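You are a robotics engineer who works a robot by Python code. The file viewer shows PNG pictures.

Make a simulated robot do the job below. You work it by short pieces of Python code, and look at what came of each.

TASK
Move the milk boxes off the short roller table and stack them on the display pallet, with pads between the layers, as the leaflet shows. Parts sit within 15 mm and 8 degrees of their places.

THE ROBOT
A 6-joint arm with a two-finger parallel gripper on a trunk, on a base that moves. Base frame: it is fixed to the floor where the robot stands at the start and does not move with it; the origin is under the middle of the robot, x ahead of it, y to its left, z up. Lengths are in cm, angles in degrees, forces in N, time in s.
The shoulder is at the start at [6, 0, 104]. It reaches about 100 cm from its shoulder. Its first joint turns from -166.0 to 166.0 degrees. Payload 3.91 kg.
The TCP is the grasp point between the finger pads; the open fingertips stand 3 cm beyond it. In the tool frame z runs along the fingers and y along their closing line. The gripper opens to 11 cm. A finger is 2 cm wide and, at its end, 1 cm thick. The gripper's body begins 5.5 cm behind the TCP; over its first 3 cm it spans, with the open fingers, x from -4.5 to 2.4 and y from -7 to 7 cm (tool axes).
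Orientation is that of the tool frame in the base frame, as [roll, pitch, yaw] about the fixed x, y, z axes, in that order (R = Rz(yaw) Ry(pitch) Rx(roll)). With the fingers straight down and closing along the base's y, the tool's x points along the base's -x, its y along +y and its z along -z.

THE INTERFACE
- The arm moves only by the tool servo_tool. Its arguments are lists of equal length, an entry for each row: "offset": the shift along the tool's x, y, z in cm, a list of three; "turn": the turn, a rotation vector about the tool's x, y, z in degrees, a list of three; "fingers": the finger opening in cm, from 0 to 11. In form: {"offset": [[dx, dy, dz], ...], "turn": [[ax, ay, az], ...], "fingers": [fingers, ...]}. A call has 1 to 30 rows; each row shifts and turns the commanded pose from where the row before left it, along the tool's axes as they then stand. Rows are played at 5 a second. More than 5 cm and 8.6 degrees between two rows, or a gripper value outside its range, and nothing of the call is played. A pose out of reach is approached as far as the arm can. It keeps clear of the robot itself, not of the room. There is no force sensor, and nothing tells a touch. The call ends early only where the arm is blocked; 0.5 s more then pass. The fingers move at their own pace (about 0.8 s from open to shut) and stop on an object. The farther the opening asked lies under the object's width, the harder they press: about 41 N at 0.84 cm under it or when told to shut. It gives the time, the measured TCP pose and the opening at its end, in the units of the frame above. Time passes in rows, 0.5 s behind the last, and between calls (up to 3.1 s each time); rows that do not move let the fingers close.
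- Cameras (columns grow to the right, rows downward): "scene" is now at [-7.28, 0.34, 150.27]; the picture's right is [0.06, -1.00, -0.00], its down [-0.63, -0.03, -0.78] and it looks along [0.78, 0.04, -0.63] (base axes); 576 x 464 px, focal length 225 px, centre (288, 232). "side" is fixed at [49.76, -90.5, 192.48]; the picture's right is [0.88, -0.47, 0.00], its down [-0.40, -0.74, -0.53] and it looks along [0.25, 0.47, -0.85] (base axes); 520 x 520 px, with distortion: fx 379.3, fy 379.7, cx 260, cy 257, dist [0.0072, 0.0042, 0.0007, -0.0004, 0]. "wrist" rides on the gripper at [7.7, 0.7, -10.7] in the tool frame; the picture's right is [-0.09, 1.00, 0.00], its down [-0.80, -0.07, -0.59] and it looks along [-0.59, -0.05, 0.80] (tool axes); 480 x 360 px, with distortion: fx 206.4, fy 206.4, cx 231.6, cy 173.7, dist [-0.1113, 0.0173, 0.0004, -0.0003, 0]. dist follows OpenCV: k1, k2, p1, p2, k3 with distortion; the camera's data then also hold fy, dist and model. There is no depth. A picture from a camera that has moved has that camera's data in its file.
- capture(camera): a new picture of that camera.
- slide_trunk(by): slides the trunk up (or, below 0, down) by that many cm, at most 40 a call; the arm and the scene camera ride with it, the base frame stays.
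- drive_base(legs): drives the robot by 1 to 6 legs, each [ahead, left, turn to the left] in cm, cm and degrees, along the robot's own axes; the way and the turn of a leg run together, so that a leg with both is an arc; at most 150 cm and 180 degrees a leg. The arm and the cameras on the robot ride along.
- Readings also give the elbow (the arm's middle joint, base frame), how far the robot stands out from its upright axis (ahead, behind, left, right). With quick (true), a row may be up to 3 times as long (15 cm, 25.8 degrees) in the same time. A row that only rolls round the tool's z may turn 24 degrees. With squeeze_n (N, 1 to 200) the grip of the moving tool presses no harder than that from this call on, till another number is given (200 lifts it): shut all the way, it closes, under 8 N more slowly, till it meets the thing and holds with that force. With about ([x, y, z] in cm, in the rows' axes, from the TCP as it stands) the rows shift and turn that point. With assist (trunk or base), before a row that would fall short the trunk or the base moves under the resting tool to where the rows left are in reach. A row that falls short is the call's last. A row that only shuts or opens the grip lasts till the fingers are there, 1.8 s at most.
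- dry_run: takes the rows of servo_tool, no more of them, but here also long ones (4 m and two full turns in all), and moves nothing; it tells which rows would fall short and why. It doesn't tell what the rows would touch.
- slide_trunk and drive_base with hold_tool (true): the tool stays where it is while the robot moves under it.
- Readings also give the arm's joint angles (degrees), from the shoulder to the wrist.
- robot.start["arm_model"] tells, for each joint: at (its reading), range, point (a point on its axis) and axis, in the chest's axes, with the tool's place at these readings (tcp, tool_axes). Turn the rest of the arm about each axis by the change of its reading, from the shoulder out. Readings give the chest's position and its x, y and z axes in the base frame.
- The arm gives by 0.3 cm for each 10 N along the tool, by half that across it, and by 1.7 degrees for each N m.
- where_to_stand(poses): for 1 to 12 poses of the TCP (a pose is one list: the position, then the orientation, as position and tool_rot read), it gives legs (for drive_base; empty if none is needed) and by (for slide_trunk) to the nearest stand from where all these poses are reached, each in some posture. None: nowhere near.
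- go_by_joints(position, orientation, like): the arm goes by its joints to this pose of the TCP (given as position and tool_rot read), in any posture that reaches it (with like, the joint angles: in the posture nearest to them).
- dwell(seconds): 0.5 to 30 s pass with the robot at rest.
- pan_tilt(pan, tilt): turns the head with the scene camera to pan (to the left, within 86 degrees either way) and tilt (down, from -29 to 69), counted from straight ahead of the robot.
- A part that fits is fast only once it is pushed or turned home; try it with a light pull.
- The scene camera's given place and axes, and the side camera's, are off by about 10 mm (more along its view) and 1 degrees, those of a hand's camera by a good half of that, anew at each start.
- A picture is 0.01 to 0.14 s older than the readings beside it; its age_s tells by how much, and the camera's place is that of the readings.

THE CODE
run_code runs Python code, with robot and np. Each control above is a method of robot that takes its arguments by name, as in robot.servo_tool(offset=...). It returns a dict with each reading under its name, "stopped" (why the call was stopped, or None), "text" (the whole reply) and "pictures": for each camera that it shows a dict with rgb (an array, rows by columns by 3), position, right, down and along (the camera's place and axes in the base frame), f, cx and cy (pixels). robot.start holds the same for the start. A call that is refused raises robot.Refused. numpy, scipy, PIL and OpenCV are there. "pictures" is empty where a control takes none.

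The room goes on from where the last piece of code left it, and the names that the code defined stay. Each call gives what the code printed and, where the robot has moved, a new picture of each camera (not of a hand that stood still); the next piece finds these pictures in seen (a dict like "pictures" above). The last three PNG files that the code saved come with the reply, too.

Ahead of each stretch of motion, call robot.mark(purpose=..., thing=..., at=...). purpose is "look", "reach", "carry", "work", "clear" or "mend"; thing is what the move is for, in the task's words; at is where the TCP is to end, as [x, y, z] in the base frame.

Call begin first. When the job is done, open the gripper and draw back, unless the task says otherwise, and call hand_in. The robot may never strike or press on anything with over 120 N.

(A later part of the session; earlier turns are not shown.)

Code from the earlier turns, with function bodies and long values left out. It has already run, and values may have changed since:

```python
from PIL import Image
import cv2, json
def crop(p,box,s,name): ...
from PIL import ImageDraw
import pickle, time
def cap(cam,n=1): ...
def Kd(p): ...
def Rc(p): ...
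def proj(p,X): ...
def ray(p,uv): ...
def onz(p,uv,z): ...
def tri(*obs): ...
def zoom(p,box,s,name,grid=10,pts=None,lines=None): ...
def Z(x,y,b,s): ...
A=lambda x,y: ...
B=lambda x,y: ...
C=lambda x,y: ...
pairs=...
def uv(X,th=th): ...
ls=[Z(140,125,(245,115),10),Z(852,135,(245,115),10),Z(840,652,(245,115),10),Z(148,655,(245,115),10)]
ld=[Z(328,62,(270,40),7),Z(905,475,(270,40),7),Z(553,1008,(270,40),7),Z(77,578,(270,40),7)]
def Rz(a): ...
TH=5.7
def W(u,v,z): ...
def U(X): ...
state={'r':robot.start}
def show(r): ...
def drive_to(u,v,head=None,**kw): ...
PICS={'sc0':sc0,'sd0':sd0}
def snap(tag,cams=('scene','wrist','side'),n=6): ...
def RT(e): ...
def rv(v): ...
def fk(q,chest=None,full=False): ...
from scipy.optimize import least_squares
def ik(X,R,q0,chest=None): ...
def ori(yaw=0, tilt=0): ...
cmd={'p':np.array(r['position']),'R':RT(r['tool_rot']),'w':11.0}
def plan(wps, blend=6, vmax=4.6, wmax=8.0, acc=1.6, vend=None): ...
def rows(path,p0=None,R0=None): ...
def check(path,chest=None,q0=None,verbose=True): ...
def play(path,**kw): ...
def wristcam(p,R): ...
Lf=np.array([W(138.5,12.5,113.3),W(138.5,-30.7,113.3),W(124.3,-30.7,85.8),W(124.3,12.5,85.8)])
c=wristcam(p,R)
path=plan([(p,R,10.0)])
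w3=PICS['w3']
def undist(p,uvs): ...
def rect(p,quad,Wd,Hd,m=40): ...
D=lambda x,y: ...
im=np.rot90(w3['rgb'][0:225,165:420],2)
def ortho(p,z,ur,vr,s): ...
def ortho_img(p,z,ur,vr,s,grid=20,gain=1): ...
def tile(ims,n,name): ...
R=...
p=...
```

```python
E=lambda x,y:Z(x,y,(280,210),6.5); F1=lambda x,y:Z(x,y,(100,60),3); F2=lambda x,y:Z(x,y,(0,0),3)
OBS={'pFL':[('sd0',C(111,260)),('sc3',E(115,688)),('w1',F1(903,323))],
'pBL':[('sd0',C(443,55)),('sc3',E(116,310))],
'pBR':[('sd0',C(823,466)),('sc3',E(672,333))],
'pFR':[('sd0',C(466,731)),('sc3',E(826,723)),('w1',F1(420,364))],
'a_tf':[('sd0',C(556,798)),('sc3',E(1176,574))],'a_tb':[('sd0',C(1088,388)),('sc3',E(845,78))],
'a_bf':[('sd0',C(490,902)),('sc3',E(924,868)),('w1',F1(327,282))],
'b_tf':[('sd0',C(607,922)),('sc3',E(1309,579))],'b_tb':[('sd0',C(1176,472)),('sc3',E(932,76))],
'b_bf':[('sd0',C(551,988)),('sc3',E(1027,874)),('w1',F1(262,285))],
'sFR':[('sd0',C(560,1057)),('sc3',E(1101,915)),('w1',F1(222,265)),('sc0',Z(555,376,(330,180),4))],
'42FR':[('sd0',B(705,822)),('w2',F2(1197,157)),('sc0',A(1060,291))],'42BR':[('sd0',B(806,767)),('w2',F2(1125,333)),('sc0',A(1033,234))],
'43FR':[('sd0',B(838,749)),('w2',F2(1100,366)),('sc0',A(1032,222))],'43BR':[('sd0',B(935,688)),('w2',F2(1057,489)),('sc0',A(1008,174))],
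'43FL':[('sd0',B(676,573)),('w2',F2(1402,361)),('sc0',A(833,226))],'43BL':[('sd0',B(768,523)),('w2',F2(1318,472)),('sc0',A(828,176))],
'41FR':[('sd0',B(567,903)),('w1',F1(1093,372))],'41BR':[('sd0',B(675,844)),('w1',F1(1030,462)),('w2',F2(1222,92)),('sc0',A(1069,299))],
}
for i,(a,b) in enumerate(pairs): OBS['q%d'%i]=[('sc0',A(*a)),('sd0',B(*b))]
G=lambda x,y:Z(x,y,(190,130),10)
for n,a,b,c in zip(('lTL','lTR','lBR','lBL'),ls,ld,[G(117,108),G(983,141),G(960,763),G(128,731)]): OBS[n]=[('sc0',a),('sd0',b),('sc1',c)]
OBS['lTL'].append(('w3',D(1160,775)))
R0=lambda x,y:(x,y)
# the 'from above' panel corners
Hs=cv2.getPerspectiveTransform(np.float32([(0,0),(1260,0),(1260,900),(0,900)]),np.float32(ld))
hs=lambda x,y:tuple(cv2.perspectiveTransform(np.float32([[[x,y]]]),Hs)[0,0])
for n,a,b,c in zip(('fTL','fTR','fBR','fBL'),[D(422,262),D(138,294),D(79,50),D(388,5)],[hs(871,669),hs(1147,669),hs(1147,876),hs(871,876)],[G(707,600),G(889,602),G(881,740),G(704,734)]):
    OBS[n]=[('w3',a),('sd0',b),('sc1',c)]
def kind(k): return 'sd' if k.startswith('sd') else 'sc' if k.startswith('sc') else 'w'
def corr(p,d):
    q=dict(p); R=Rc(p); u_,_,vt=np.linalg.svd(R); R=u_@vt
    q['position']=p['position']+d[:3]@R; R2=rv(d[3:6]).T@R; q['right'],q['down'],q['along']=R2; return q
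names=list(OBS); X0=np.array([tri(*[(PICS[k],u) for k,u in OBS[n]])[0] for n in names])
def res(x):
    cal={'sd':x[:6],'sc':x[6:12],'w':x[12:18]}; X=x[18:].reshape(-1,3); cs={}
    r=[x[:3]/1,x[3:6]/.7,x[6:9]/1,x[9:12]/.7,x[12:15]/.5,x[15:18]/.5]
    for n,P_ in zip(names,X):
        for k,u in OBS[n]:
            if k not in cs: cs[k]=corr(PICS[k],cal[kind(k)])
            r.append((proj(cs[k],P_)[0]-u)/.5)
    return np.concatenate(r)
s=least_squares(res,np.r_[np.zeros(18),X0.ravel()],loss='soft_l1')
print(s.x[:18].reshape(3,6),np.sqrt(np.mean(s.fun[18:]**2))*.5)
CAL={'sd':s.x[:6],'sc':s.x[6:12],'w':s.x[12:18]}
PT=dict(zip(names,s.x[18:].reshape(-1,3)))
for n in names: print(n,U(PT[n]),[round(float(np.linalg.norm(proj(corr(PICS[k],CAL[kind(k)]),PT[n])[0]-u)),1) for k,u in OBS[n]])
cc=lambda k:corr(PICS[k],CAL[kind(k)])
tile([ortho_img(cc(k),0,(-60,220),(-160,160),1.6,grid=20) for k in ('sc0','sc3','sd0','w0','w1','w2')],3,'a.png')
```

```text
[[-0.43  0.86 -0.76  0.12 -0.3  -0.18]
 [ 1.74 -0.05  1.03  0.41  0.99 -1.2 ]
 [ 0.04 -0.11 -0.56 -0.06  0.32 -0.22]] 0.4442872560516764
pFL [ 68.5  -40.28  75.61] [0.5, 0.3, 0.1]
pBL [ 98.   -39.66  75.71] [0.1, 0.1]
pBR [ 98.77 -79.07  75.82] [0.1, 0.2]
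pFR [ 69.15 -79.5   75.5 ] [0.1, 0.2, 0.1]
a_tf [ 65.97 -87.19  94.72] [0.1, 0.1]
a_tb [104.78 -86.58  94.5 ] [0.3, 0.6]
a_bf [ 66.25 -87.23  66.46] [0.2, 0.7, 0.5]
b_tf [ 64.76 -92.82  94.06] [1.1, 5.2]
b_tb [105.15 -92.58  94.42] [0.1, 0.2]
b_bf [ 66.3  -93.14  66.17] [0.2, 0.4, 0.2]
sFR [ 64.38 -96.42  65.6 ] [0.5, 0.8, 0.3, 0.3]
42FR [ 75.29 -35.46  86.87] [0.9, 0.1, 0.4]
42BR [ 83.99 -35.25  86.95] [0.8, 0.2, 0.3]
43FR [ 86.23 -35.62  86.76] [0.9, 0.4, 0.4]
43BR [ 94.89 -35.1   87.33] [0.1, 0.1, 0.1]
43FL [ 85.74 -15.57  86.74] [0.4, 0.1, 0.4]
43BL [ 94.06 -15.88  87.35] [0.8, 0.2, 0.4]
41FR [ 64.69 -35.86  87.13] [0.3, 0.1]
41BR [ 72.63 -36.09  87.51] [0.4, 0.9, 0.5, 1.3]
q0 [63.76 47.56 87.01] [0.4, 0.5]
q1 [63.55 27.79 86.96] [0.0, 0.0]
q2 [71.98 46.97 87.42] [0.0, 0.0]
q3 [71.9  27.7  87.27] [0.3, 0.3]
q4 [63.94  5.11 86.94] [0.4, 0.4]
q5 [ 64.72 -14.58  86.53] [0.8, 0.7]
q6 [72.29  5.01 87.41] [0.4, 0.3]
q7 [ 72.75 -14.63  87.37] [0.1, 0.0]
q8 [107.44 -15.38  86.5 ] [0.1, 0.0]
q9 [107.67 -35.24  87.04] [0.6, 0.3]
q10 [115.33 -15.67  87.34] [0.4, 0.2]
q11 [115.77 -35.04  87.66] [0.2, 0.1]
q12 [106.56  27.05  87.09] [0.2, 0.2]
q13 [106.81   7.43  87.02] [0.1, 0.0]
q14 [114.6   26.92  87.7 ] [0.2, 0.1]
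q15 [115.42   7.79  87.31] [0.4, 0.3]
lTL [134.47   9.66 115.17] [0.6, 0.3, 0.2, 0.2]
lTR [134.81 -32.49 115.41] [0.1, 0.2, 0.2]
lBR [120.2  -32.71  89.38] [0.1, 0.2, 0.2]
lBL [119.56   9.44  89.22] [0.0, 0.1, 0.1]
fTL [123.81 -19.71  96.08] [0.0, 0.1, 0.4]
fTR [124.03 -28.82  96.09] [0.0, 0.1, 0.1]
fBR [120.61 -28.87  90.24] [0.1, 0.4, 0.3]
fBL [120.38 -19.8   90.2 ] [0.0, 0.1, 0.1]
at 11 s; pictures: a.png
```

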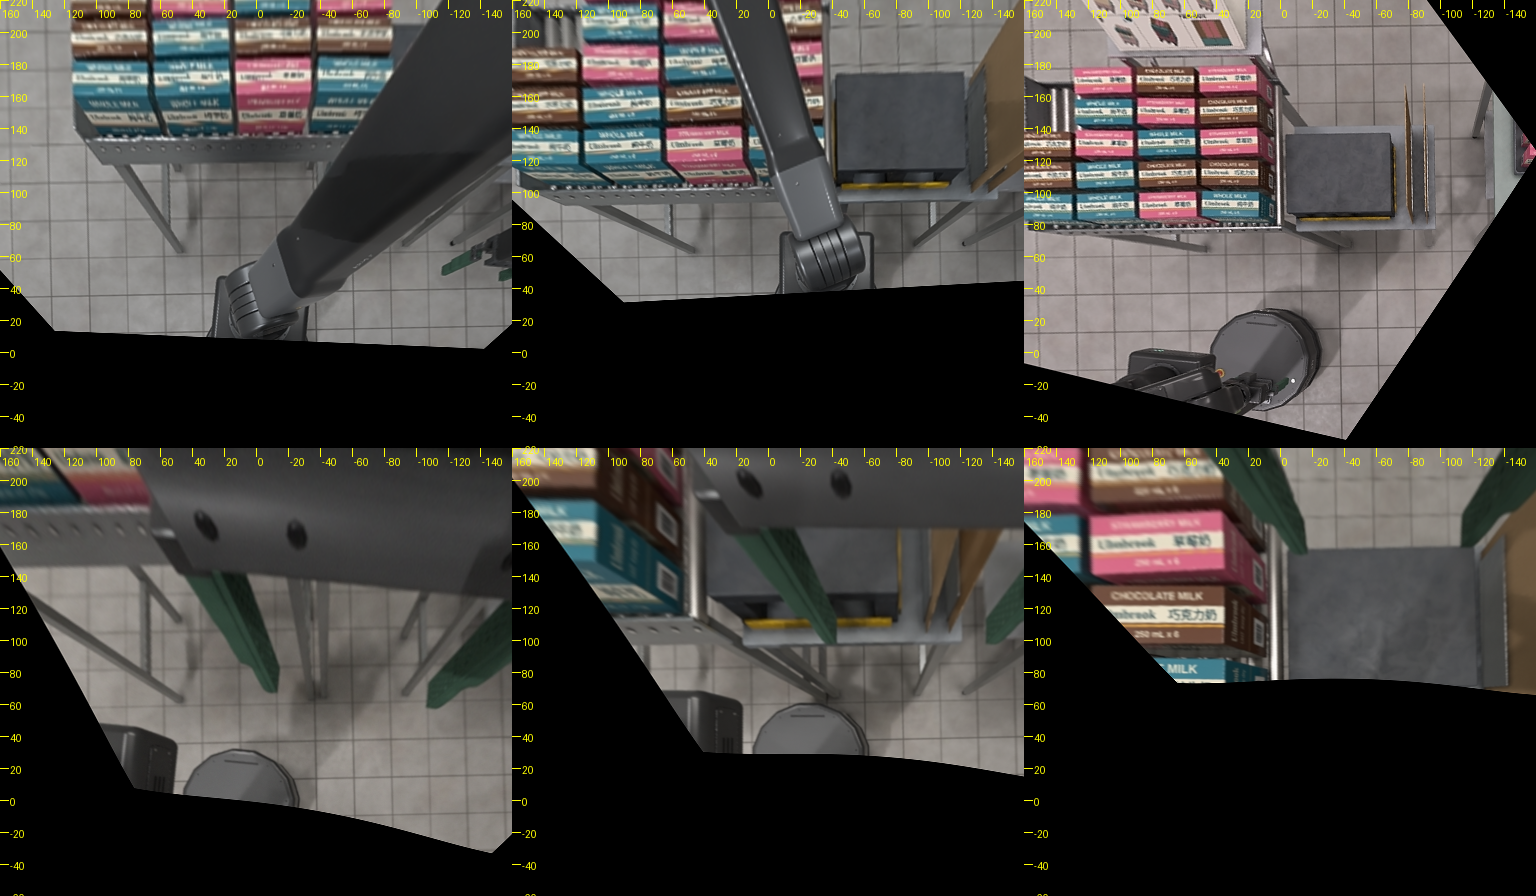

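```python
from scipy import ndimage as ndi
OBS.pop('b_tf')
o=ortho(cc('sd0'),0,(20,70),(-20,120),5).astype(float).mean(2)
o2=ortho(cc('sd0'),0,(-40,60),(45,120),5).astype(float).mean(2)
from scipy.signal import find_peaks
pr=ndi.gaussian_filter1d(o[100:170].mean(0),2,order=2); pk=find_peaks(pr,distance=60,height=pr.max()*.3)[0]; print('v lines',120-pk/5)
o3=ortho(cc('sd0'),0,(-20,200),(-110,-100),5).astype(float).mean(2)
pr=ndi.gaussian_filter1d(o3.mean(1),2,order=2); pk=find_peaks(pr,distance=60,height=.02)[0]; print('u lines',200-pk/5)
pr=ndi.gaussian_filter1d(o2[:,100:160].mean(1),2,order=2); pk=find_peaks(pr,distance=60,height=.02)[0]; print('u lines',60-pk/5)
tile([ortho_img(cc(k),87.1,(55,125),(-42,56),7,grid=10) for k in ('sd0','sc0','sc1','w2')],2,'a.png')
```

```text
v lines [104.4  80.6  57.2  33.8  10.2 -13. ]
u lines [180.8 157.  133.6 110.2  86.6  63.2  39.6]
u lines [ 58.   36.4  12.8 -10.8 -24.2]
at 11 s; pictures: a.png
```

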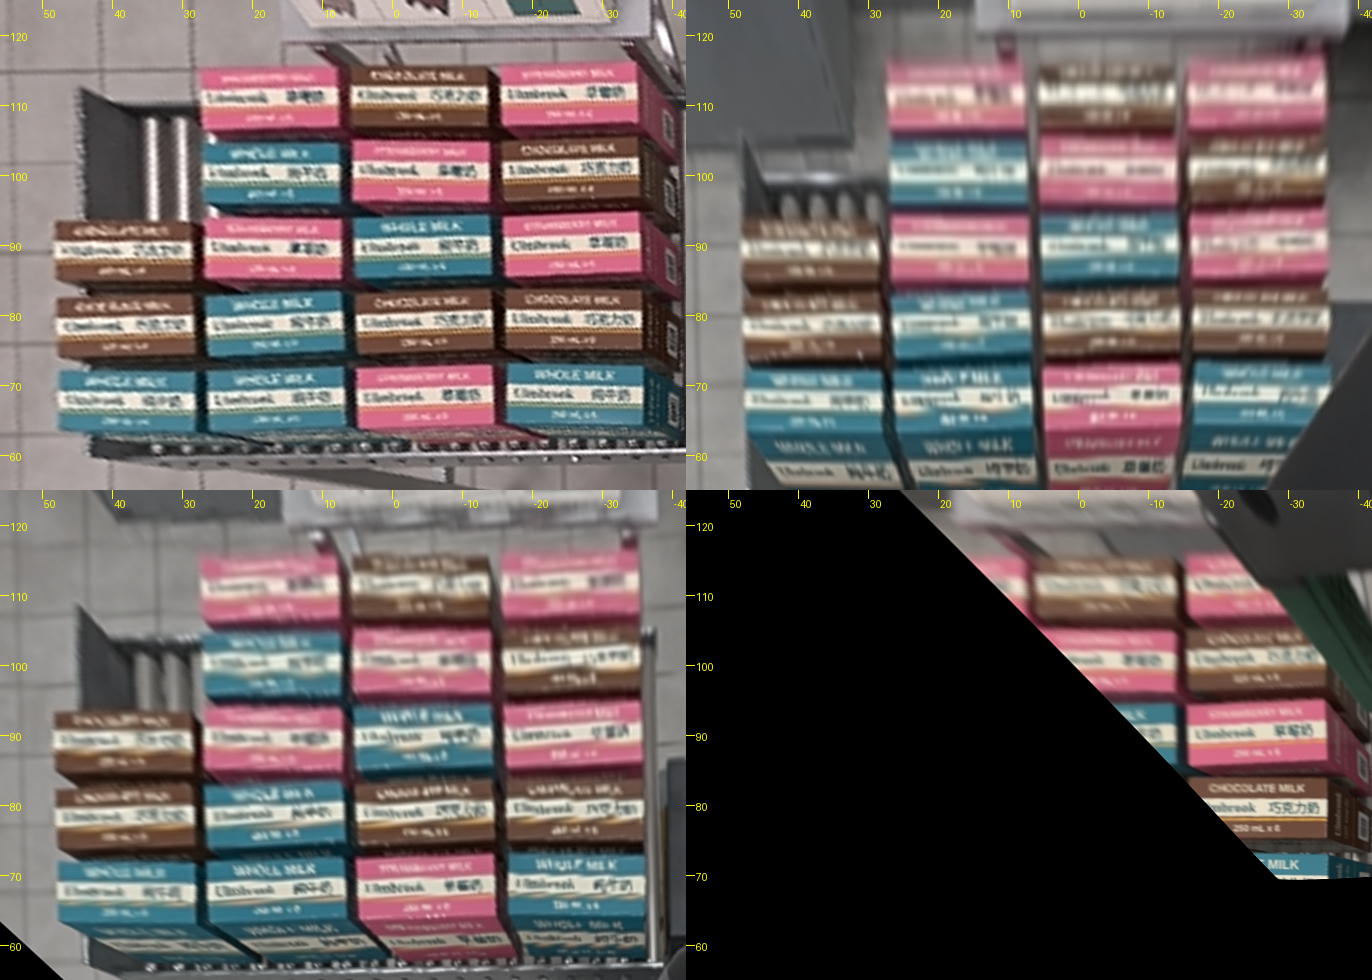

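```python
from scipy.sparse import lil_matrix
def polymask(shape,polys):
    m=np.zeros(shape[:2],np.uint8)
    for q in polys: cv2.fillPoly(m,[np.int32(q)],1)
    return m.astype(bool)
GRIP=[[(0,330),(45,265),(68,214),(88,212),(135,143),(168,143),(168,170),(146,220),(300,212),(284,160),(284,131),(314,131),(340,160),(368,204),(390,225),(392,262),(440,360),(0,360)]]
BAD={'sd0':[[(0,230),(70,235),(95,290),(150,330),(150,390),(70,425),(0,425)]],
'sc0':[[(205,464),(232,365),(285,345),(385,170),(392,110),(440,58),(576,58),(576,390),(450,370),(420,335),(345,405),(350,464)]],
'sc1':[[(205,464),(232,365),(285,345),(385,170),(392,110),(440,58),(576,58),(576,390),(450,370),(420,335),(345,405),(350,464)]],
'sc3':[[(205,464),(232,365),(245,365),(202,140),(262,140),(298,335),(305,368),(338,375),(350,464)]],
'w0':GRIP+[[(260,0),(275,50),(320,78),(370,70),(405,30),(405,85),(480,90),(480,0)]],
'w1':GRIP+[[(260,0),(275,50),(320,78),(370,70),(405,30),(405,85),(480,90),(480,0)]],'w2':GRIP}
FLOOR={'sd0':[[(0,110),(110,100),(110,150),(150,240),(215,300),(225,370),(300,440),(300,480),(380,480),(380,520),(0,520)],[(345,250),(400,190),(480,170),(480,390),(440,390),(460,320),(440,300),(390,320)],[(170,50),(300,30),(270,110),(230,80),(170,95)]],
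'sc0':[[(0,260),(140,210),(150,285),(195,355),(215,350),(220,300),(300,300),(280,345),(232,365),(205,464),(0,464)],[(345,405),(420,345),(450,370),(576,390),(576,464),(350,464)]],
'sc3':[[(0,325),(40,340),(130,400),(150,385),(150,345),(235,345),(205,464),(0,464)],[(340,355),(380,355),(375,405),(450,410),(530,350),(576,350),(576,464),(350,464)],[(300,225),(400,230),(390,255),(300,252)],[(0,225),(80,215),(20,290),(0,300)]],
'w0':[[(0,0),(260,0),(275,55),(320,80),(400,80),(385,130),(370,190),(335,160),(310,130),(180,145),(130,140),(85,205),(0,205)]],
'w1':[[(0,0),(260,0),(275,55),(295,80),(295,130),(220,135),(215,80),(160,85),(0,170)]],
'w2':[[(168,152),(286,146),(300,210),(150,218)]]}
def Rz2(a): a=np.radians(a); return np.array([[np.cos(a),-np.sin(a)],[np.sin(a),np.cos(a)]])
def rectpts(u,v,yaw,z,du,dv):
    c=np.array([[-du/2,dv/2],[du/2,dv/2],[du/2,-dv/2],[-du/2,-dv/2]])@Rz2(yaw).T+[u,v]
    return np.c_[c,np.full(4,z)]@Rz(TH).T   # FL,BL,BR,FR
def detect(p,A_,B_,mode,mask,rng=2.0,step=5,trim=.08,thr=6,ok=None):
    key='_lab'
    if key not in p: p[key]=cv2.cvtColor(p['rgb'].astype(np.float32)/255,cv2.COLOR_RGB2Lab)*2.55
    lab=p[key]; t=np.linspace(trim,1-trim,400); X=A_+np.outer(t,B_-A_)
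    c=(X-p['position'])@Rc(p).T; good=(c[:,2]>1)&(np.hypot(c[:,0],c[:,1])<1.9*c[:,2]); q=proj(p,X); Hh,Ww=lab.shape[:2]
    good&=(q[:,0]>4)&(q[:,0]<Ww-5)&(q[:,1]>4)&(q[:,1]<Hh-5)
    if ok is not None: good&=ok(X)
    tg=np.gradient(q,axis=0); sl=np.cumsum(np.linalg.norm(tg,axis=1)*good); out=[]
    if sl[-1]<step: return out
    idx=np.unique(np.searchsorted(sl,np.arange(step/2,sl[-1],step)))
    offs=np.arange(-rng-2,rng+2.01,.25)
    for i in idx:
        if not good[i] or not mask[int(q[i,1]+.5),int(q[i,0]+.5)]: continue
        d=tg[i]/np.linalg.norm(tg[i]); n=np.array([-d[1],d[0]])
        g=(q[i]+offs[:,None,None]*n+np.linspace(-step/2,step/2,5)[None,:,None]*d).astype(np.float32)
        pr=cv2.remap(lab,g[...,0],g[...,1],cv2.INTER_CUBIC,borderMode=cv2.BORDER_REPLICATE).mean(1)
        if mode=='ridge': sc=ndi.gaussian_filter1d(pr[:,0],3,order=2,mode='nearest')*16
        else: sc=np.linalg.norm(ndi.gaussian_filter1d(pr,2,order=1,axis=0,mode='nearest'),axis=1)*4
        w=np.where(np.abs(offs)<=rng)[0]; 
        pk=[j for j in w if sc[j]>=sc[j-1] and sc[j]>sc[j+1] and sc[j]>thr]
        if not pk: continue
        j=max(pk,key=lambda j:sc[j]*np.exp(-.5*(offs[j]/rng)**2))
        dl=.5*(sc[j-1]-sc[j+1])/(sc[j-1]-2*sc[j]+sc[j+1]); out.append(q[i]+n*(offs[j]+.25*dl))
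    return out
COL={1:'TBB',2:'TTPTP',3:'PBTPB',4:'TBPBP'}
BK=[(c,r) for c in COL for r in range(1,len(COL[c])+1)]
M={'floor':np.array([23.5,.9,39.2,10.0]),'pal':np.array([83.6,-59.6,1.0,75.6,29.8,39.7]),'dim':np.array([8.7,19.8,87.1])}
for c,r_ in BK:
    u=67.8+10.75*(r_-1)+.33*(c-1); v=37.7-21.1*(c-1)+.12*(r_-1); M['b%d%d'%(c,r_)]=np.array([u,v,.9])
M['padA']=np.array([85.5,-86.9,.9,0.]);M['padB']=np.array([85.6,-92.8,.9,0.]);M['pad']=np.array([39.,28.5,66.2])
for k in CAL: M['cal_'+k]=CAL[k].copy()
def padpts(m,n):
    u,v,yaw,lean=m[n];Lp,Hp,z0=m['pad']
    c=np.array([[-Lp/2,0,0],[-Lp/2,0,Hp],[Lp/2,0,Hp],[Lp/2,0,0]])@(Rz(yaw)@rv([lean,0,0])).T+[u,v,z0]
    return c@Rz(TH).T
def seg(m,e):
    if e[0]=='floor':
        P_,yaw,ou,ov=m['floor']
        c=np.array([[e[2]*P_,-220],[e[2]*P_,220]]) if e[1]==0 else np.array([[-120,e[2]*P_],[260,e[2]*P_]])
        X=np.c_[c@Rz2(yaw).T+[ou,ov],[0,0]]@Rz(TH).T; return X[0],X[1]
    if e[0]=='pal': X=rectpts(*m['pal'])
    elif e[0].startswith('pad'): X=padpts(m,e[0])
    else: X=rectpts(*m[e[0]],m['dim'][2],m['dim'][0],m['dim'][1])
    return X[e[1]],X[(e[1]+1)%4]
def cam(m,k):
    d=m['cal_'+kind(k)]+m.get('o_'+k,0); q=corr(PICS[k],d); return q
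USE={'sd0':['pal']+['b%d%d'%b for b in BK],'sc0':['b%d%d'%b for b in BK if b[1]<=2],'sc1':['b%d%d'%b for b in BK if b[1]<=3],'sc3':['pal'],'w0':[],'w1':['pal','b41','b42','b43'],'w2':['pal','b41','b42','b43','b44','b33']}
for k in USE:
    if kind(k)!='sd': M['o_'+k]=np.zeros(6)
def gather(m,rng):
    out=[]
    for k in USE:
        p=PICS[k]; 
        if '_lab' not in p: p['_lab']=cv2.cvtColor(p['rgb'].astype(np.float32)/255,cv2.COLOR_RGB2Lab)*2.55
        q=cam(m,k); good=~polymask(p['rgb'].shape,BAD.get(k,[]))
        es=[((n,i),'edge',good,5,.12,5) for n in USE[k] for i in range(4)]
        if k in FLOOR:
            fm=polymask(p['rgb'].shape,FLOOR[k])&good
            es+=[(('floor',0,i),'ridge',fm,9,0,2) for i in range(-4,10)]+[(('floor',1,i),'ridge',fm,9,0,2) for i in range(-9,9)]
        for e,mode,mk,st,tr,thr in es:
            d=detect(q,*seg(m,e),mode,mk,rng=rng,step=st,trim=tr,thr=thr)
            if d: out.append((k,e,np.array(d),np.c_[undist(p,d),np.ones(len(d))]))
    return out
PTS=[('padA',0,'a_bf'),('padA',1,'a_tf'),('padA',2,'a_tb'),('padB',0,'b_bf'),('padB',2,'b_tb')]
PTOBS=[(n,i,k,u) for n,i,nm in PTS for k,u in OBS[nm]]+[('padB',1,'sc3',E(1309,579))]
FREE=[n for n in OBS if n[0] in 'lf']
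for n in FREE: M['x_'+n]=PT[n].copy()
EXTRA=[]
def resid(m,ED,split=False):
    cs={}
    def gc(k):
        if k not in cs: cs[k]=cam(m,k); cs[k]['_R']=Rc(cs[k])
        return cs[k]
    r=[m['cal_sd']/[1,1,1.5,.7,.7,.7],m['cal_sc']/[1,1,1.5,.7,.7,.7],m['cal_w']/[.5,.5,.7,.5,.5,.5]]
    r+=[m[k]/[.06,.06,.06,.06,.06,.06] for k in m if k.startswith('o_')]
    for n,i,k,u in PTOBS: r.append((proj(gc(k),padpts(m,n)[i])[0]-u)/.5)
    for n in FREE:
        for k,u in OBS[n]: r.append((proj(gc(k),m['x_'+n])[0]-u)/.5)
    for f in EXTRA: r.append(f(m,gc))
    r2=[]
    for k,e,d,nn in ED:
        q=gc(k); a,b=seg(m,e); l=q['_R']@np.cross(a-q['position'],b-q['position']); l/=np.hypot(l[0],l[1])
        x=nn@l*q['f']; r2.append(x if split else x/(.35*np.sqrt(1+len(x)/8)))
    return (r,r2) if split else np.concatenate(r+r2)
def solve(m,ED,keys=None):
    keys=keys or list(m); sz=np.cumsum([0]+[len(m[k]) for k in keys])
    def un(x): mm=dict(m); mm.update({k:x[sz[i]:sz[i+1]] for i,k in enumerate(keys)}); return mm
    s=least_squares(lambda x:resid(un(x),ED),np.concatenate([m[k] for k in keys]),loss='cauchy',f_scale=1.5,max_nfev=12,x_scale='jac')
    sd=np.sqrt(np.diag(np.linalg.pinv(s.jac.T@s.jac))); return un(s.x),un(sd)
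t0=time.time()
for rng in (3.0,1.5):
    ED=gather(M,rng); M,SD=solve(M,ED); print(len(ED),time.time()-t0)
for k in M:
    if k[:2]!='x_': print(k,M[k],SD[k])
r1,r2=resid(M,ED,True)
for k in USE:
    for fl in (0,1):
        x=[b for a,b in zip(ED,r2) if a[0]==k and (a[1][0]=='floor')==fl]
        if x: x=np.concatenate(x); print(k,fl,len(x),np.median(np.abs(x)).round(2))
```

```text
287 19.225041151046753
293 48.72289776802063
floor [23.53  1.   37.33  9.75] [0.03 0.08 0.26 0.44]
pal [ 83.75 -59.65   1.06  75.76  29.76  39.61] [0.27 0.45 0.14 0.13 0.06 0.08]
dim [ 8.62 19.56 87.17] [0.02 0.03 0.12]
b11 [67.74 37.54 -0.54] [0.26 0.43 0.5 ]
b12 [78.4  37.73  2.11] [0.27 0.43 0.64]
b13 [89.04 37.89 -0.11] [0.27 0.44 0.74]
b21 [68.06 16.35  2.47] [0.25 0.43 0.49]
b22 [78.76 16.56  3.09] [0.26 0.43 0.53]
b23 [89.47 16.77 -0.71] [0.26 0.44 0.6 ]
b24 [100.14  17.     0.03] [0.27 0.44 0.8 ]
b25 [110.9   17.17   1.37] [0.28 0.45 0.84]
b31 [68.46 -4.86  2.02] [0.25 0.44 0.43]
b32 [79.12 -4.74  2.41] [0.25 0.44 0.5 ]
b33 [89.82 -4.6   1.75] [0.26 0.44 0.52]
b34 [100.49  -4.35  -0.66] [0.27 0.44 0.8 ]
b35 [111.2   -4.12   0.16] [0.27 0.45 0.84]
b41 [ 68.82 -26.14  -0.37] [0.25 0.44 0.31]
b42 [ 79.52 -26.01   0.18] [0.25 0.44 0.23]
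b43 [ 90.19 -25.79   2.75] [0.26 0.44 0.28]
b44 [100.75 -25.62   2.21] [0.26 0.45 0.48]
b45 [111.62 -25.42   1.57] [0.27 0.45 0.78]
padA [ 85.61 -87.01   1.01  -0.04] [0.3  0.48 0.24 0.29]
padB [ 85.78 -92.88   1.16   0.31] [0.31 0.49 0.34 0.43]
pad [38.72 28.34 66.27] [0.15 0.23 0.25]
cal_sd [-0.02  0.43 -0.85 -0.1  -0.45 -0.2 ] [0.36 0.33 0.31 0.02 0.05 0.07]
cal_sc [ 1.33 -0.23  1.36  0.36  1.16 -1.26] [0.45 0.22 0.21 0.05 0.09 0.06]
cal_w [ 0.13 -0.31 -0.59 -0.33  0.17 -0.27] [0.45 0.25 0.14 0.12 0.07 0.09]
o_sc0 [ 0.05 -0.01  0.02 -0.    0.04 -0.04] [0.07 0.05 0.06 0.04 0.06 0.04]
o_sc1 [ 0.02  0.    0.02 -0.03  0.03  0.  ] [0.06 0.05 0.06 0.05 0.06 0.04]
o_sc3 [ 0.04 -0.04 -0.09 -0.02  0.09 -0.01] [0.07 0.06 0.1  0.04 0.06 0.04]
o_w0 [-0.01 -0.04  0.03 -0.29 -0.03  0.12] [0.06 0.08 0.06 0.12 0.05 0.07]
o_w1 [ 0.08  0.01 -0.03 -0.05 -0.06 -0.  ] [0.1  0.06 0.05 0.1  0.06 0.06]
o_w2 [-0.02 -0.08 -0.   -0.1   0.03 -0.11] [0.06 0.09 0.05 0.14 0.05 0.09]
sd0 0 399 0.09
sd0 1 504 0.18
sc0 0 137 0.16
sc0 1 404 0.13
sc1 0 272 0.16
sc3 0 49 0.14
sc3 1 254 0.12
w0 1 272 0.12
w1 0 80 0.23
w1 1 102 0.15
w2 0 194 0.18
w2 1 36 0.1
at 11 s; pictures: none, as the robot has not moved
```

```python
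rr=robot.capture(camera='wrist'); print(rr['text']); p=rr['pictures']['wrist']; R=RT(rr['tool_rot']); print(R.T@(p['position']-np.array(rr['position'])),(Rc(p)@R).ravel()*100)
print(fk(rr['joint angles'])[0])
# the hand camera in the tool frame, as given
WR=Rc(PICS['w2'])@RT(PICS['w2']['rot']); WR=np.mean([Rc(PICS[k])@RT(PICS[k]['rot']) for k in('w0','w1','w2','w3')],0)
def toolcam(m,pos=(7.67,.72,-10.52)):
    c=dict(PICS['w2']); c['position']=np.array(pos); c['right'],c['down'],c['along']=WR; return corr(c,m['cal_w'])
tc=toolcam(M); print(tc['position'])
def fing(w):
    Ls_=[]
    for s_ in(1,-1):
        y=s_*w/2
        Ls_.append(proj(tc,[(1,y,-3),(1,y,3),(-1,y,3),(-1,y,-3)])); Ls_.append(proj(tc,[(1,y,3),(1,y+s_,3),(1,y+s_,0)]))
    return Ls_
g=lambda k:np.clip(PICS[k]['rgb']*1.8,0,255).astype(np.uint8)
ims=[]
for k,w in(('w2',10.01),('w0',11)):
  for b in((85,130,185,230),(275,125,375,225)):
    zoom(g(k),b,7,'t.png',lines=fing(w)); ims.append(Image.open('t.png').copy())
tile(ims,2,'a.png'); import os; os.remove('t.png')
```

```text
taken
Traceback (most recent call last):
  File "code14", line 2, in <module>
    rr=robot.capture(camera='wrist'); print(rr['text']); p=rr['pictures']['wrist']; R=RT(rr['tool_rot']); print(R.T@(p['position']-np.array(rr['position'])),(Rc(p)@R).ravel()*100)
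                                                                                         ~~^^^^^^^^^^^^
KeyError: 'tool_rot'
at 11 s; pictures: none, as the robot has not moved
```

```python
print({k:v for k,v in rr.items() if k!='pictures'}); print(rr['pictures']['wrist']['position'],PICS['w3']['position'],seen['wrist']['position'] if 'wrist' in seen else None)
print(fk(state['r']['joint angles'])[0],state['r']['position'],cmd['p'])
WR=np.mean([Rc(PICS[k])@RT(PICS[k]['rot']) for k in('w0','w1','w2','w3')],0)
def toolcam(m,pos=(7.67,.72,-10.52)):
    c=dict(PICS['w2']); c['position']=np.array(pos); c['right'],c['down'],c['along']=WR; return corr(c,m['cal_w'])
tc=toolcam(M); print(tc['position'])
def fing(w):
    Ls_=[]
    for s_ in(1,-1):
        y=s_*w/2
        Ls_.append(proj(tc,[(1,y,-3),(1,y,3),(-1,y,3),(-1,y,-3)])); Ls_.append(proj(tc,[(1,y,3),(1,y+s_,3),(1,y+s_,0)]))
    return Ls_
g=lambda k:np.clip(PICS[k]['rgb']*1.8,0,255).astype(np.uint8)
ims=[]
for k,w in(('w2',10.01),('w0',11)):
  for b in((85,130,185,230),(275,125,375,225)):
    zoom(g(k),b,7,'t.png',lines=fing(w)); ims.append(Image.open('t.png').copy())
tile(ims,2,'a.png'); import os; os.remove('t.png')
```

```text
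{'stopped': None, 'text': 'taken', 'taken': ''}
[106.01  -3.77 108.28] [106.01  -3.77 108.28] [106.01  -3.77 108.28]
[118.9   -1.97 106.79] [118.96, -2.3, 107.04] [118.81  -2.21 107.  ]
[  8.25   0.9  -10.81]
at 11 s; pictures: a.png
```

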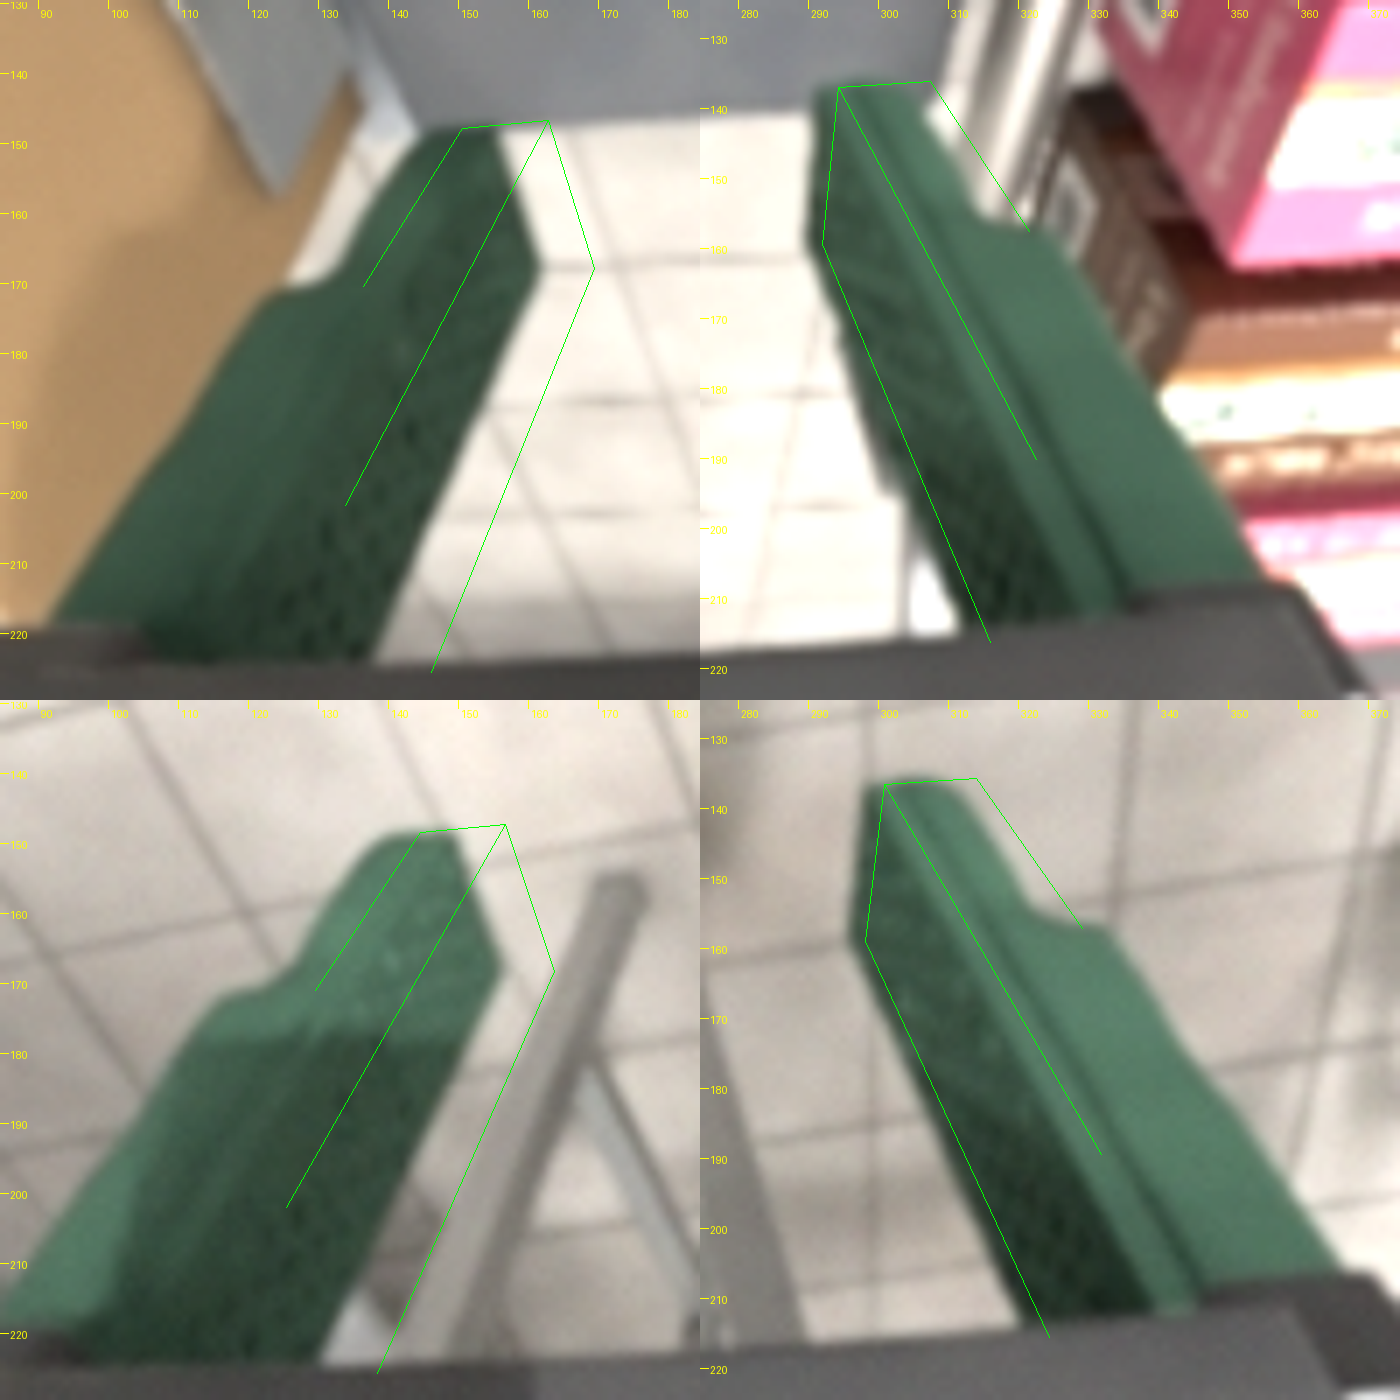

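```python
def toolcam(m,pos=(7.7,.7,-10.7)):
    c=dict(PICS['w2']); c['position']=np.array(pos); c['right'],c['down'],c['along']=WR; return corr(c,m['cal_w'])
FO=[((1,-5.005,3),Z(492,132,(85,130),7)),((-1,-5.005,3),Z(543,268,(85,130),7)),((1,5.005,3),Z(813-700,84,(275,125),7)),((-1,5.005,3),Z(805-700,243,(275,125),7)),
((1,-5.5,3),Z(453,832-700,(85,130),7)),((-1,-5.5,3),Z(504,970-700,(85,130),7)),((1,5.5,3),Z(862-700,780-700,(275,125),7)),((-1,5.5,3),Z(847-700,942-700,(275,125),7))]
M['fing']=np.array([1.,3.,0.]); M['fz']=np.array([0.])
def fcon(m,gc):
    hx,tz,dy=m['fing']; X=np.array([(a[0]*hx,a[1]+np.sign(a[1])*dy,tz) for a,b in FO])
    return np.r_[((proj(toolcam(m),X)-np.array([b for a,b in FO]))/.5).ravel(),(hx-1)/.05,(tz-3)/.15,dy/.05,m['fz']/1.]
EXTRA=[fcon]
_seg=seg
def seg(m,e):
    a,b=_seg(m,e)
    if e[0]=='floor': a=a+[0,0,m['fz'][0]];b=b+[0,0,m['fz'][0]]
    return a,b
M,SD=solve(M,ED)
for k in M:
    if k[:2]!='x_': print(k,M[k],SD[k])
print(fcon(M,None)); tc=toolcam(M); print(tc['position'])
# outline of the right finger on its +x face
for q in [(935,92),(975,212),(1040,228),(1265,580)]:
    v=ray(tc,Z(q[0]-700,q[1],(275,125),7))[0]; X=tc['position']+v*(1-tc['position'][0])/v[0]; print(X-[0,5,0])
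for q in [(425,135),(328,280),(268,295),(45,620)]:
    v=ray(tc,Z(q[0],q[1],(85,130),7))[0]; X=tc['position']+v*(1-tc['position'][0])/v[0]; print(X+[0,5,0])
```

```text
floor [23.58  1.08 37.2  10.28] [0.04 0.07 0.17 0.12]
pal [ 83.97 -59.17   1.12  75.54  29.84  39.73] [0.17 0.07 0.13 0.18 0.07 0.09]
dim [ 8.64 19.61 87.07] [0.02 0.04 0.15]
b11 [67.75 38.17 -0.46] [0.2  0.16 0.49]
b12 [78.41 38.36  2.19] [0.2  0.16 0.63]
b13 [89.08 38.52 -0.03] [0.21 0.18 0.74]
b21 [68.1  16.93  2.55] [0.18 0.13 0.48]
b22 [78.82 17.15  3.17] [0.19 0.13 0.53]
b23 [89.54 17.36 -0.61] [0.2  0.15 0.6 ]
b24 [100.22  17.61   0.13] [0.21 0.17 0.8 ]
b25 [111.    17.79   1.46] [0.22 0.17 0.84]
b31 [68.53 -4.32  2.1 ] [0.17 0.1  0.43]
b32 [79.21 -4.2   2.5 ] [0.17 0.11 0.5 ]
b33 [89.93 -4.03  1.93] [0.18 0.12 0.52]
b34 [100.62  -3.77  -0.56] [0.2  0.14 0.8 ]
b35 [111.34  -3.54   0.26] [0.21 0.15 0.84]
b41 [ 68.92 -25.67  -0.33] [0.15 0.08 0.29]
b42 [ 79.63 -25.51   0.22] [0.16 0.08 0.23]
b43 [ 90.32 -25.27   2.8 ] [0.17 0.09 0.28]
b44 [100.92 -25.07   2.27] [0.18 0.11 0.48]
b45 [111.8  -24.87   1.68] [0.2  0.13 0.77]
padA [ 85.89 -86.63   1.11  -0.08] [0.2  0.16 0.24 0.3 ]
padB [ 86.04 -92.52   1.25   0.27] [0.2  0.18 0.34 0.43]
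pad [38.83 28.47 66.01] [0.16 0.23 0.29]
cal_sd [ 0.04 -0.02 -0.78 -0.14 -0.54 -0.26] [0.14 0.09 0.14 0.02 0.04 0.06]
cal_sc [ 0.93 -0.37  1.33  0.27  1.15 -1.32] [0.11 0.11 0.17 0.05 0.07 0.06]
cal_w [ 0.6  -0.44 -0.49 -0.53  0.13 -0.26] [0.03 0.08 0.15 0.06 0.07 0.07]
o_sc0 [ 0.01  0.02  0.01 -0.   -0.02 -0.02] [0.05 0.06 0.05 0.04 0.04 0.04]
o_sc1 [-0.   -0.01  0.02 -0.01  0.    0.01] [0.05 0.06 0.06 0.05 0.05 0.04]
o_sc3 [-0.   -0.01 -0.02  0.01  0.02 -0.  ] [0.05 0.05 0.05 0.04 0.04 0.04]
o_w0 [ 0.   -0.01 -0.01 -0.03  0.01  0.03] [0.06 0.06 0.05 0.05 0.05 0.05]
o_w1 [ 0.04  0.02 -0.07  0.03 -0.04 -0.01] [0.07 0.06 0.07 0.05 0.06 0.05]
o_w2 [-0.04 -0.01  0.04 -0.01  0.14 -0.12] [0.06 0.05 0.06 0.05 0.06 0.08]
fing [0.99 2.98 0.21] [0.03 0.15 0.07]
fz [-0.34] [0.28]
[ 0.59 -2.21  0.06  0.39  1.08  0.87 -0.72 -0.2  -0.31 -1.15 -0.13  0.65  0.18  1.18 -0.5  -0.71 -0.19 -0.12  4.2  -0.34]
[  8.29   1.35 -10.84]
[1.   1.4  2.69]
[1.   1.07 0.33]
[1.   1.56 0.  ]
[ 1.    1.57 -4.38]
[ 1.   -0.98  2.86]
[ 1.   -1.    0.11]
[ 1.   -1.55 -0.07]
[ 1.   -1.6  -4.13]
at 11 s; pictures: none, as the robot has not moved
```

```python
def boxpts(m,n,dz=0): return rectpts(*m[n],m['dim'][2]+dz,m['dim'][0],m['dim'][1])
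def dense(p,a,b): return proj(p,a+np.outer(np.linspace(0,1,12),b-a))
def wire(p,T,H):
    Bm=T-[0,0,H]; return [dense(p,T[i],T[(i+1)%4]) for i in range(4)]+[dense(p,Bm[i],Bm[(i+1)%4]) for i in range(4)]+[dense(p,T[i],Bm[i]) for i in range(4)]
for k,pts in (('w2',[('b42',3,(1085,100)),('b42',2,(1035,240)),('b43',3,(1025,290)),('b43',2,(993,385))]),):
    q=cam(M,k)
    for n,i,u in pts:
        T=boxpts(M,n)[i]; Hs_=np.arange(9,14,.05); e=np.linalg.norm(proj(q,T-np.outer(Hs_,[0,0,1]))-F2(*u),axis=1); print(n,i,Hs_[e.argmin()],e.min())
ims=[]
for k,b in(('w2',(320,10,420,170)),('w1',(380,130,480,290)),('sd0',(205,180,305,340))):
    q=cam(M,k); Ls_=[]
    for n in('b41','b42','b43'):
        T=boxpts(M,n); Bm=T-[0,0,11.5]; Ls_+=[dense(q,T[2],T[3]),dense(q,Bm[2],Bm[3])]
    zoom(g(k),b,5.5,'t.png',lines=Ls_); ims.append(Image.open('t.png').copy())
tile(ims,3,'a.png'); os.remove('t.png')
tile([ortho_img(cam(M,k),0,(30,110),(-110,70),5,grid=10,gain=1.3) for k in ('sd0','w0')],1,'b.png')
```

```text
b42 3 10.40000000000002 0.5284370464298569
b42 2 11.450000000000035 1.646935516798036
b43 3 10.200000000000017 1.1283405708019119
b43 2 11.350000000000033 0.8896083963181437
at 11 s; pictures: a.png, b.png
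```

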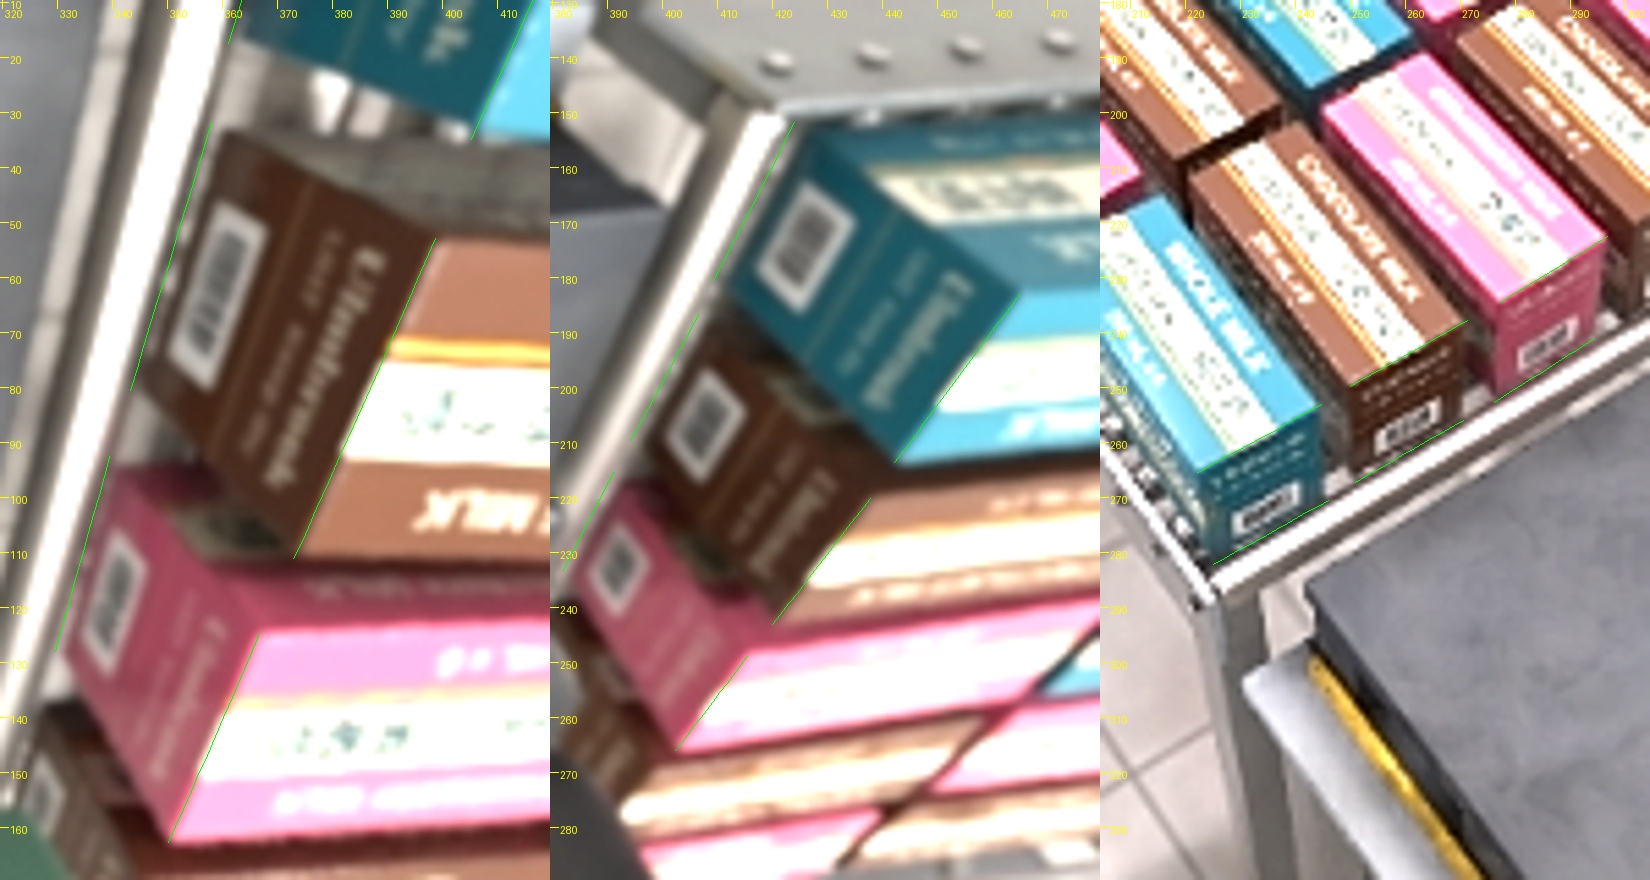

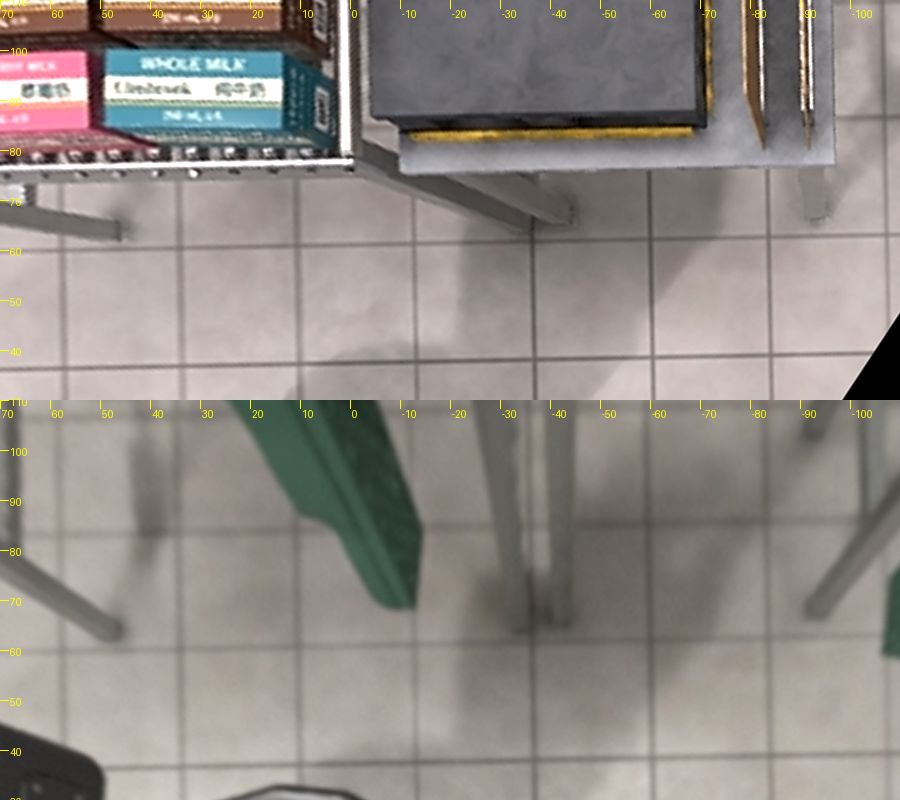

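```python
def mk(purpose,thing,p): robot.mark(purpose=purpose,thing=thing,at=[round(float(a),1) for a in p])
NAME={'T':'whole milk box','B':'chocolate milk box','P':'strawberry milk box'}
def bname(n): return NAME[COL[int(n[1])][int(n[2])-1]]
u,v,yw=M['b41']; R=ori(90+yw)
path=plan([(W(u+6,v+1,101),ori(80,6),9.8),(W(u,v,94),R,9.7)],blend=8); check(path)
mk('reach',bname('b41'),W(u,v,87.4))
play(path); snap(4,('wrist','side'))
def overlay(k,names,fn,box=(0,0,480,240),s=3,H=10.7,gain=1.2,extra=None):
    q=cam(M,k); Ls_=[]
    for n in names:
        T=rectpts(*M['pal']) if n=='pal' else boxpts(M,n); Ls_+=[dense(q,T[i],T[(i+1)%4]) for i in range(4)]
    zoom(np.clip(PICS[k]['rgb']*gain,0,255).astype(np.uint8),box,s,fn,grid=20,lines=Ls_+(extra or []))
overlay('w4',['b41','b42','b31','b32'],'a.png')
```

```text
rows 15 maxerr 0.00 min [-28.  23.   0.  40. -22.  33. -62.] max [-20.  60.   0. 113.   9.  53.  30.] step [ 2.  5.  0.  7.  7.  5. 12.] end [-28.  25.   0. 113.   0.  41. -62.]
t 14.6 pos [71.11, -18.79, 94.11] uvz [ 68.89 -25.76  94.11] rot [-180.0, 0.1, -84.6] w 9.79 q [-28.5, 25.2, 0.0, 113.3, 0.2, 41.4, -61.5] base [33.11, -33.09, 5.5] stopped None
   err uvz [-0.03 -0.09  0.11] rot [ 0.1  -0.    0.03] chest z 103.82
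at 15 s; pictures: scene, wrist, side, a.png
```

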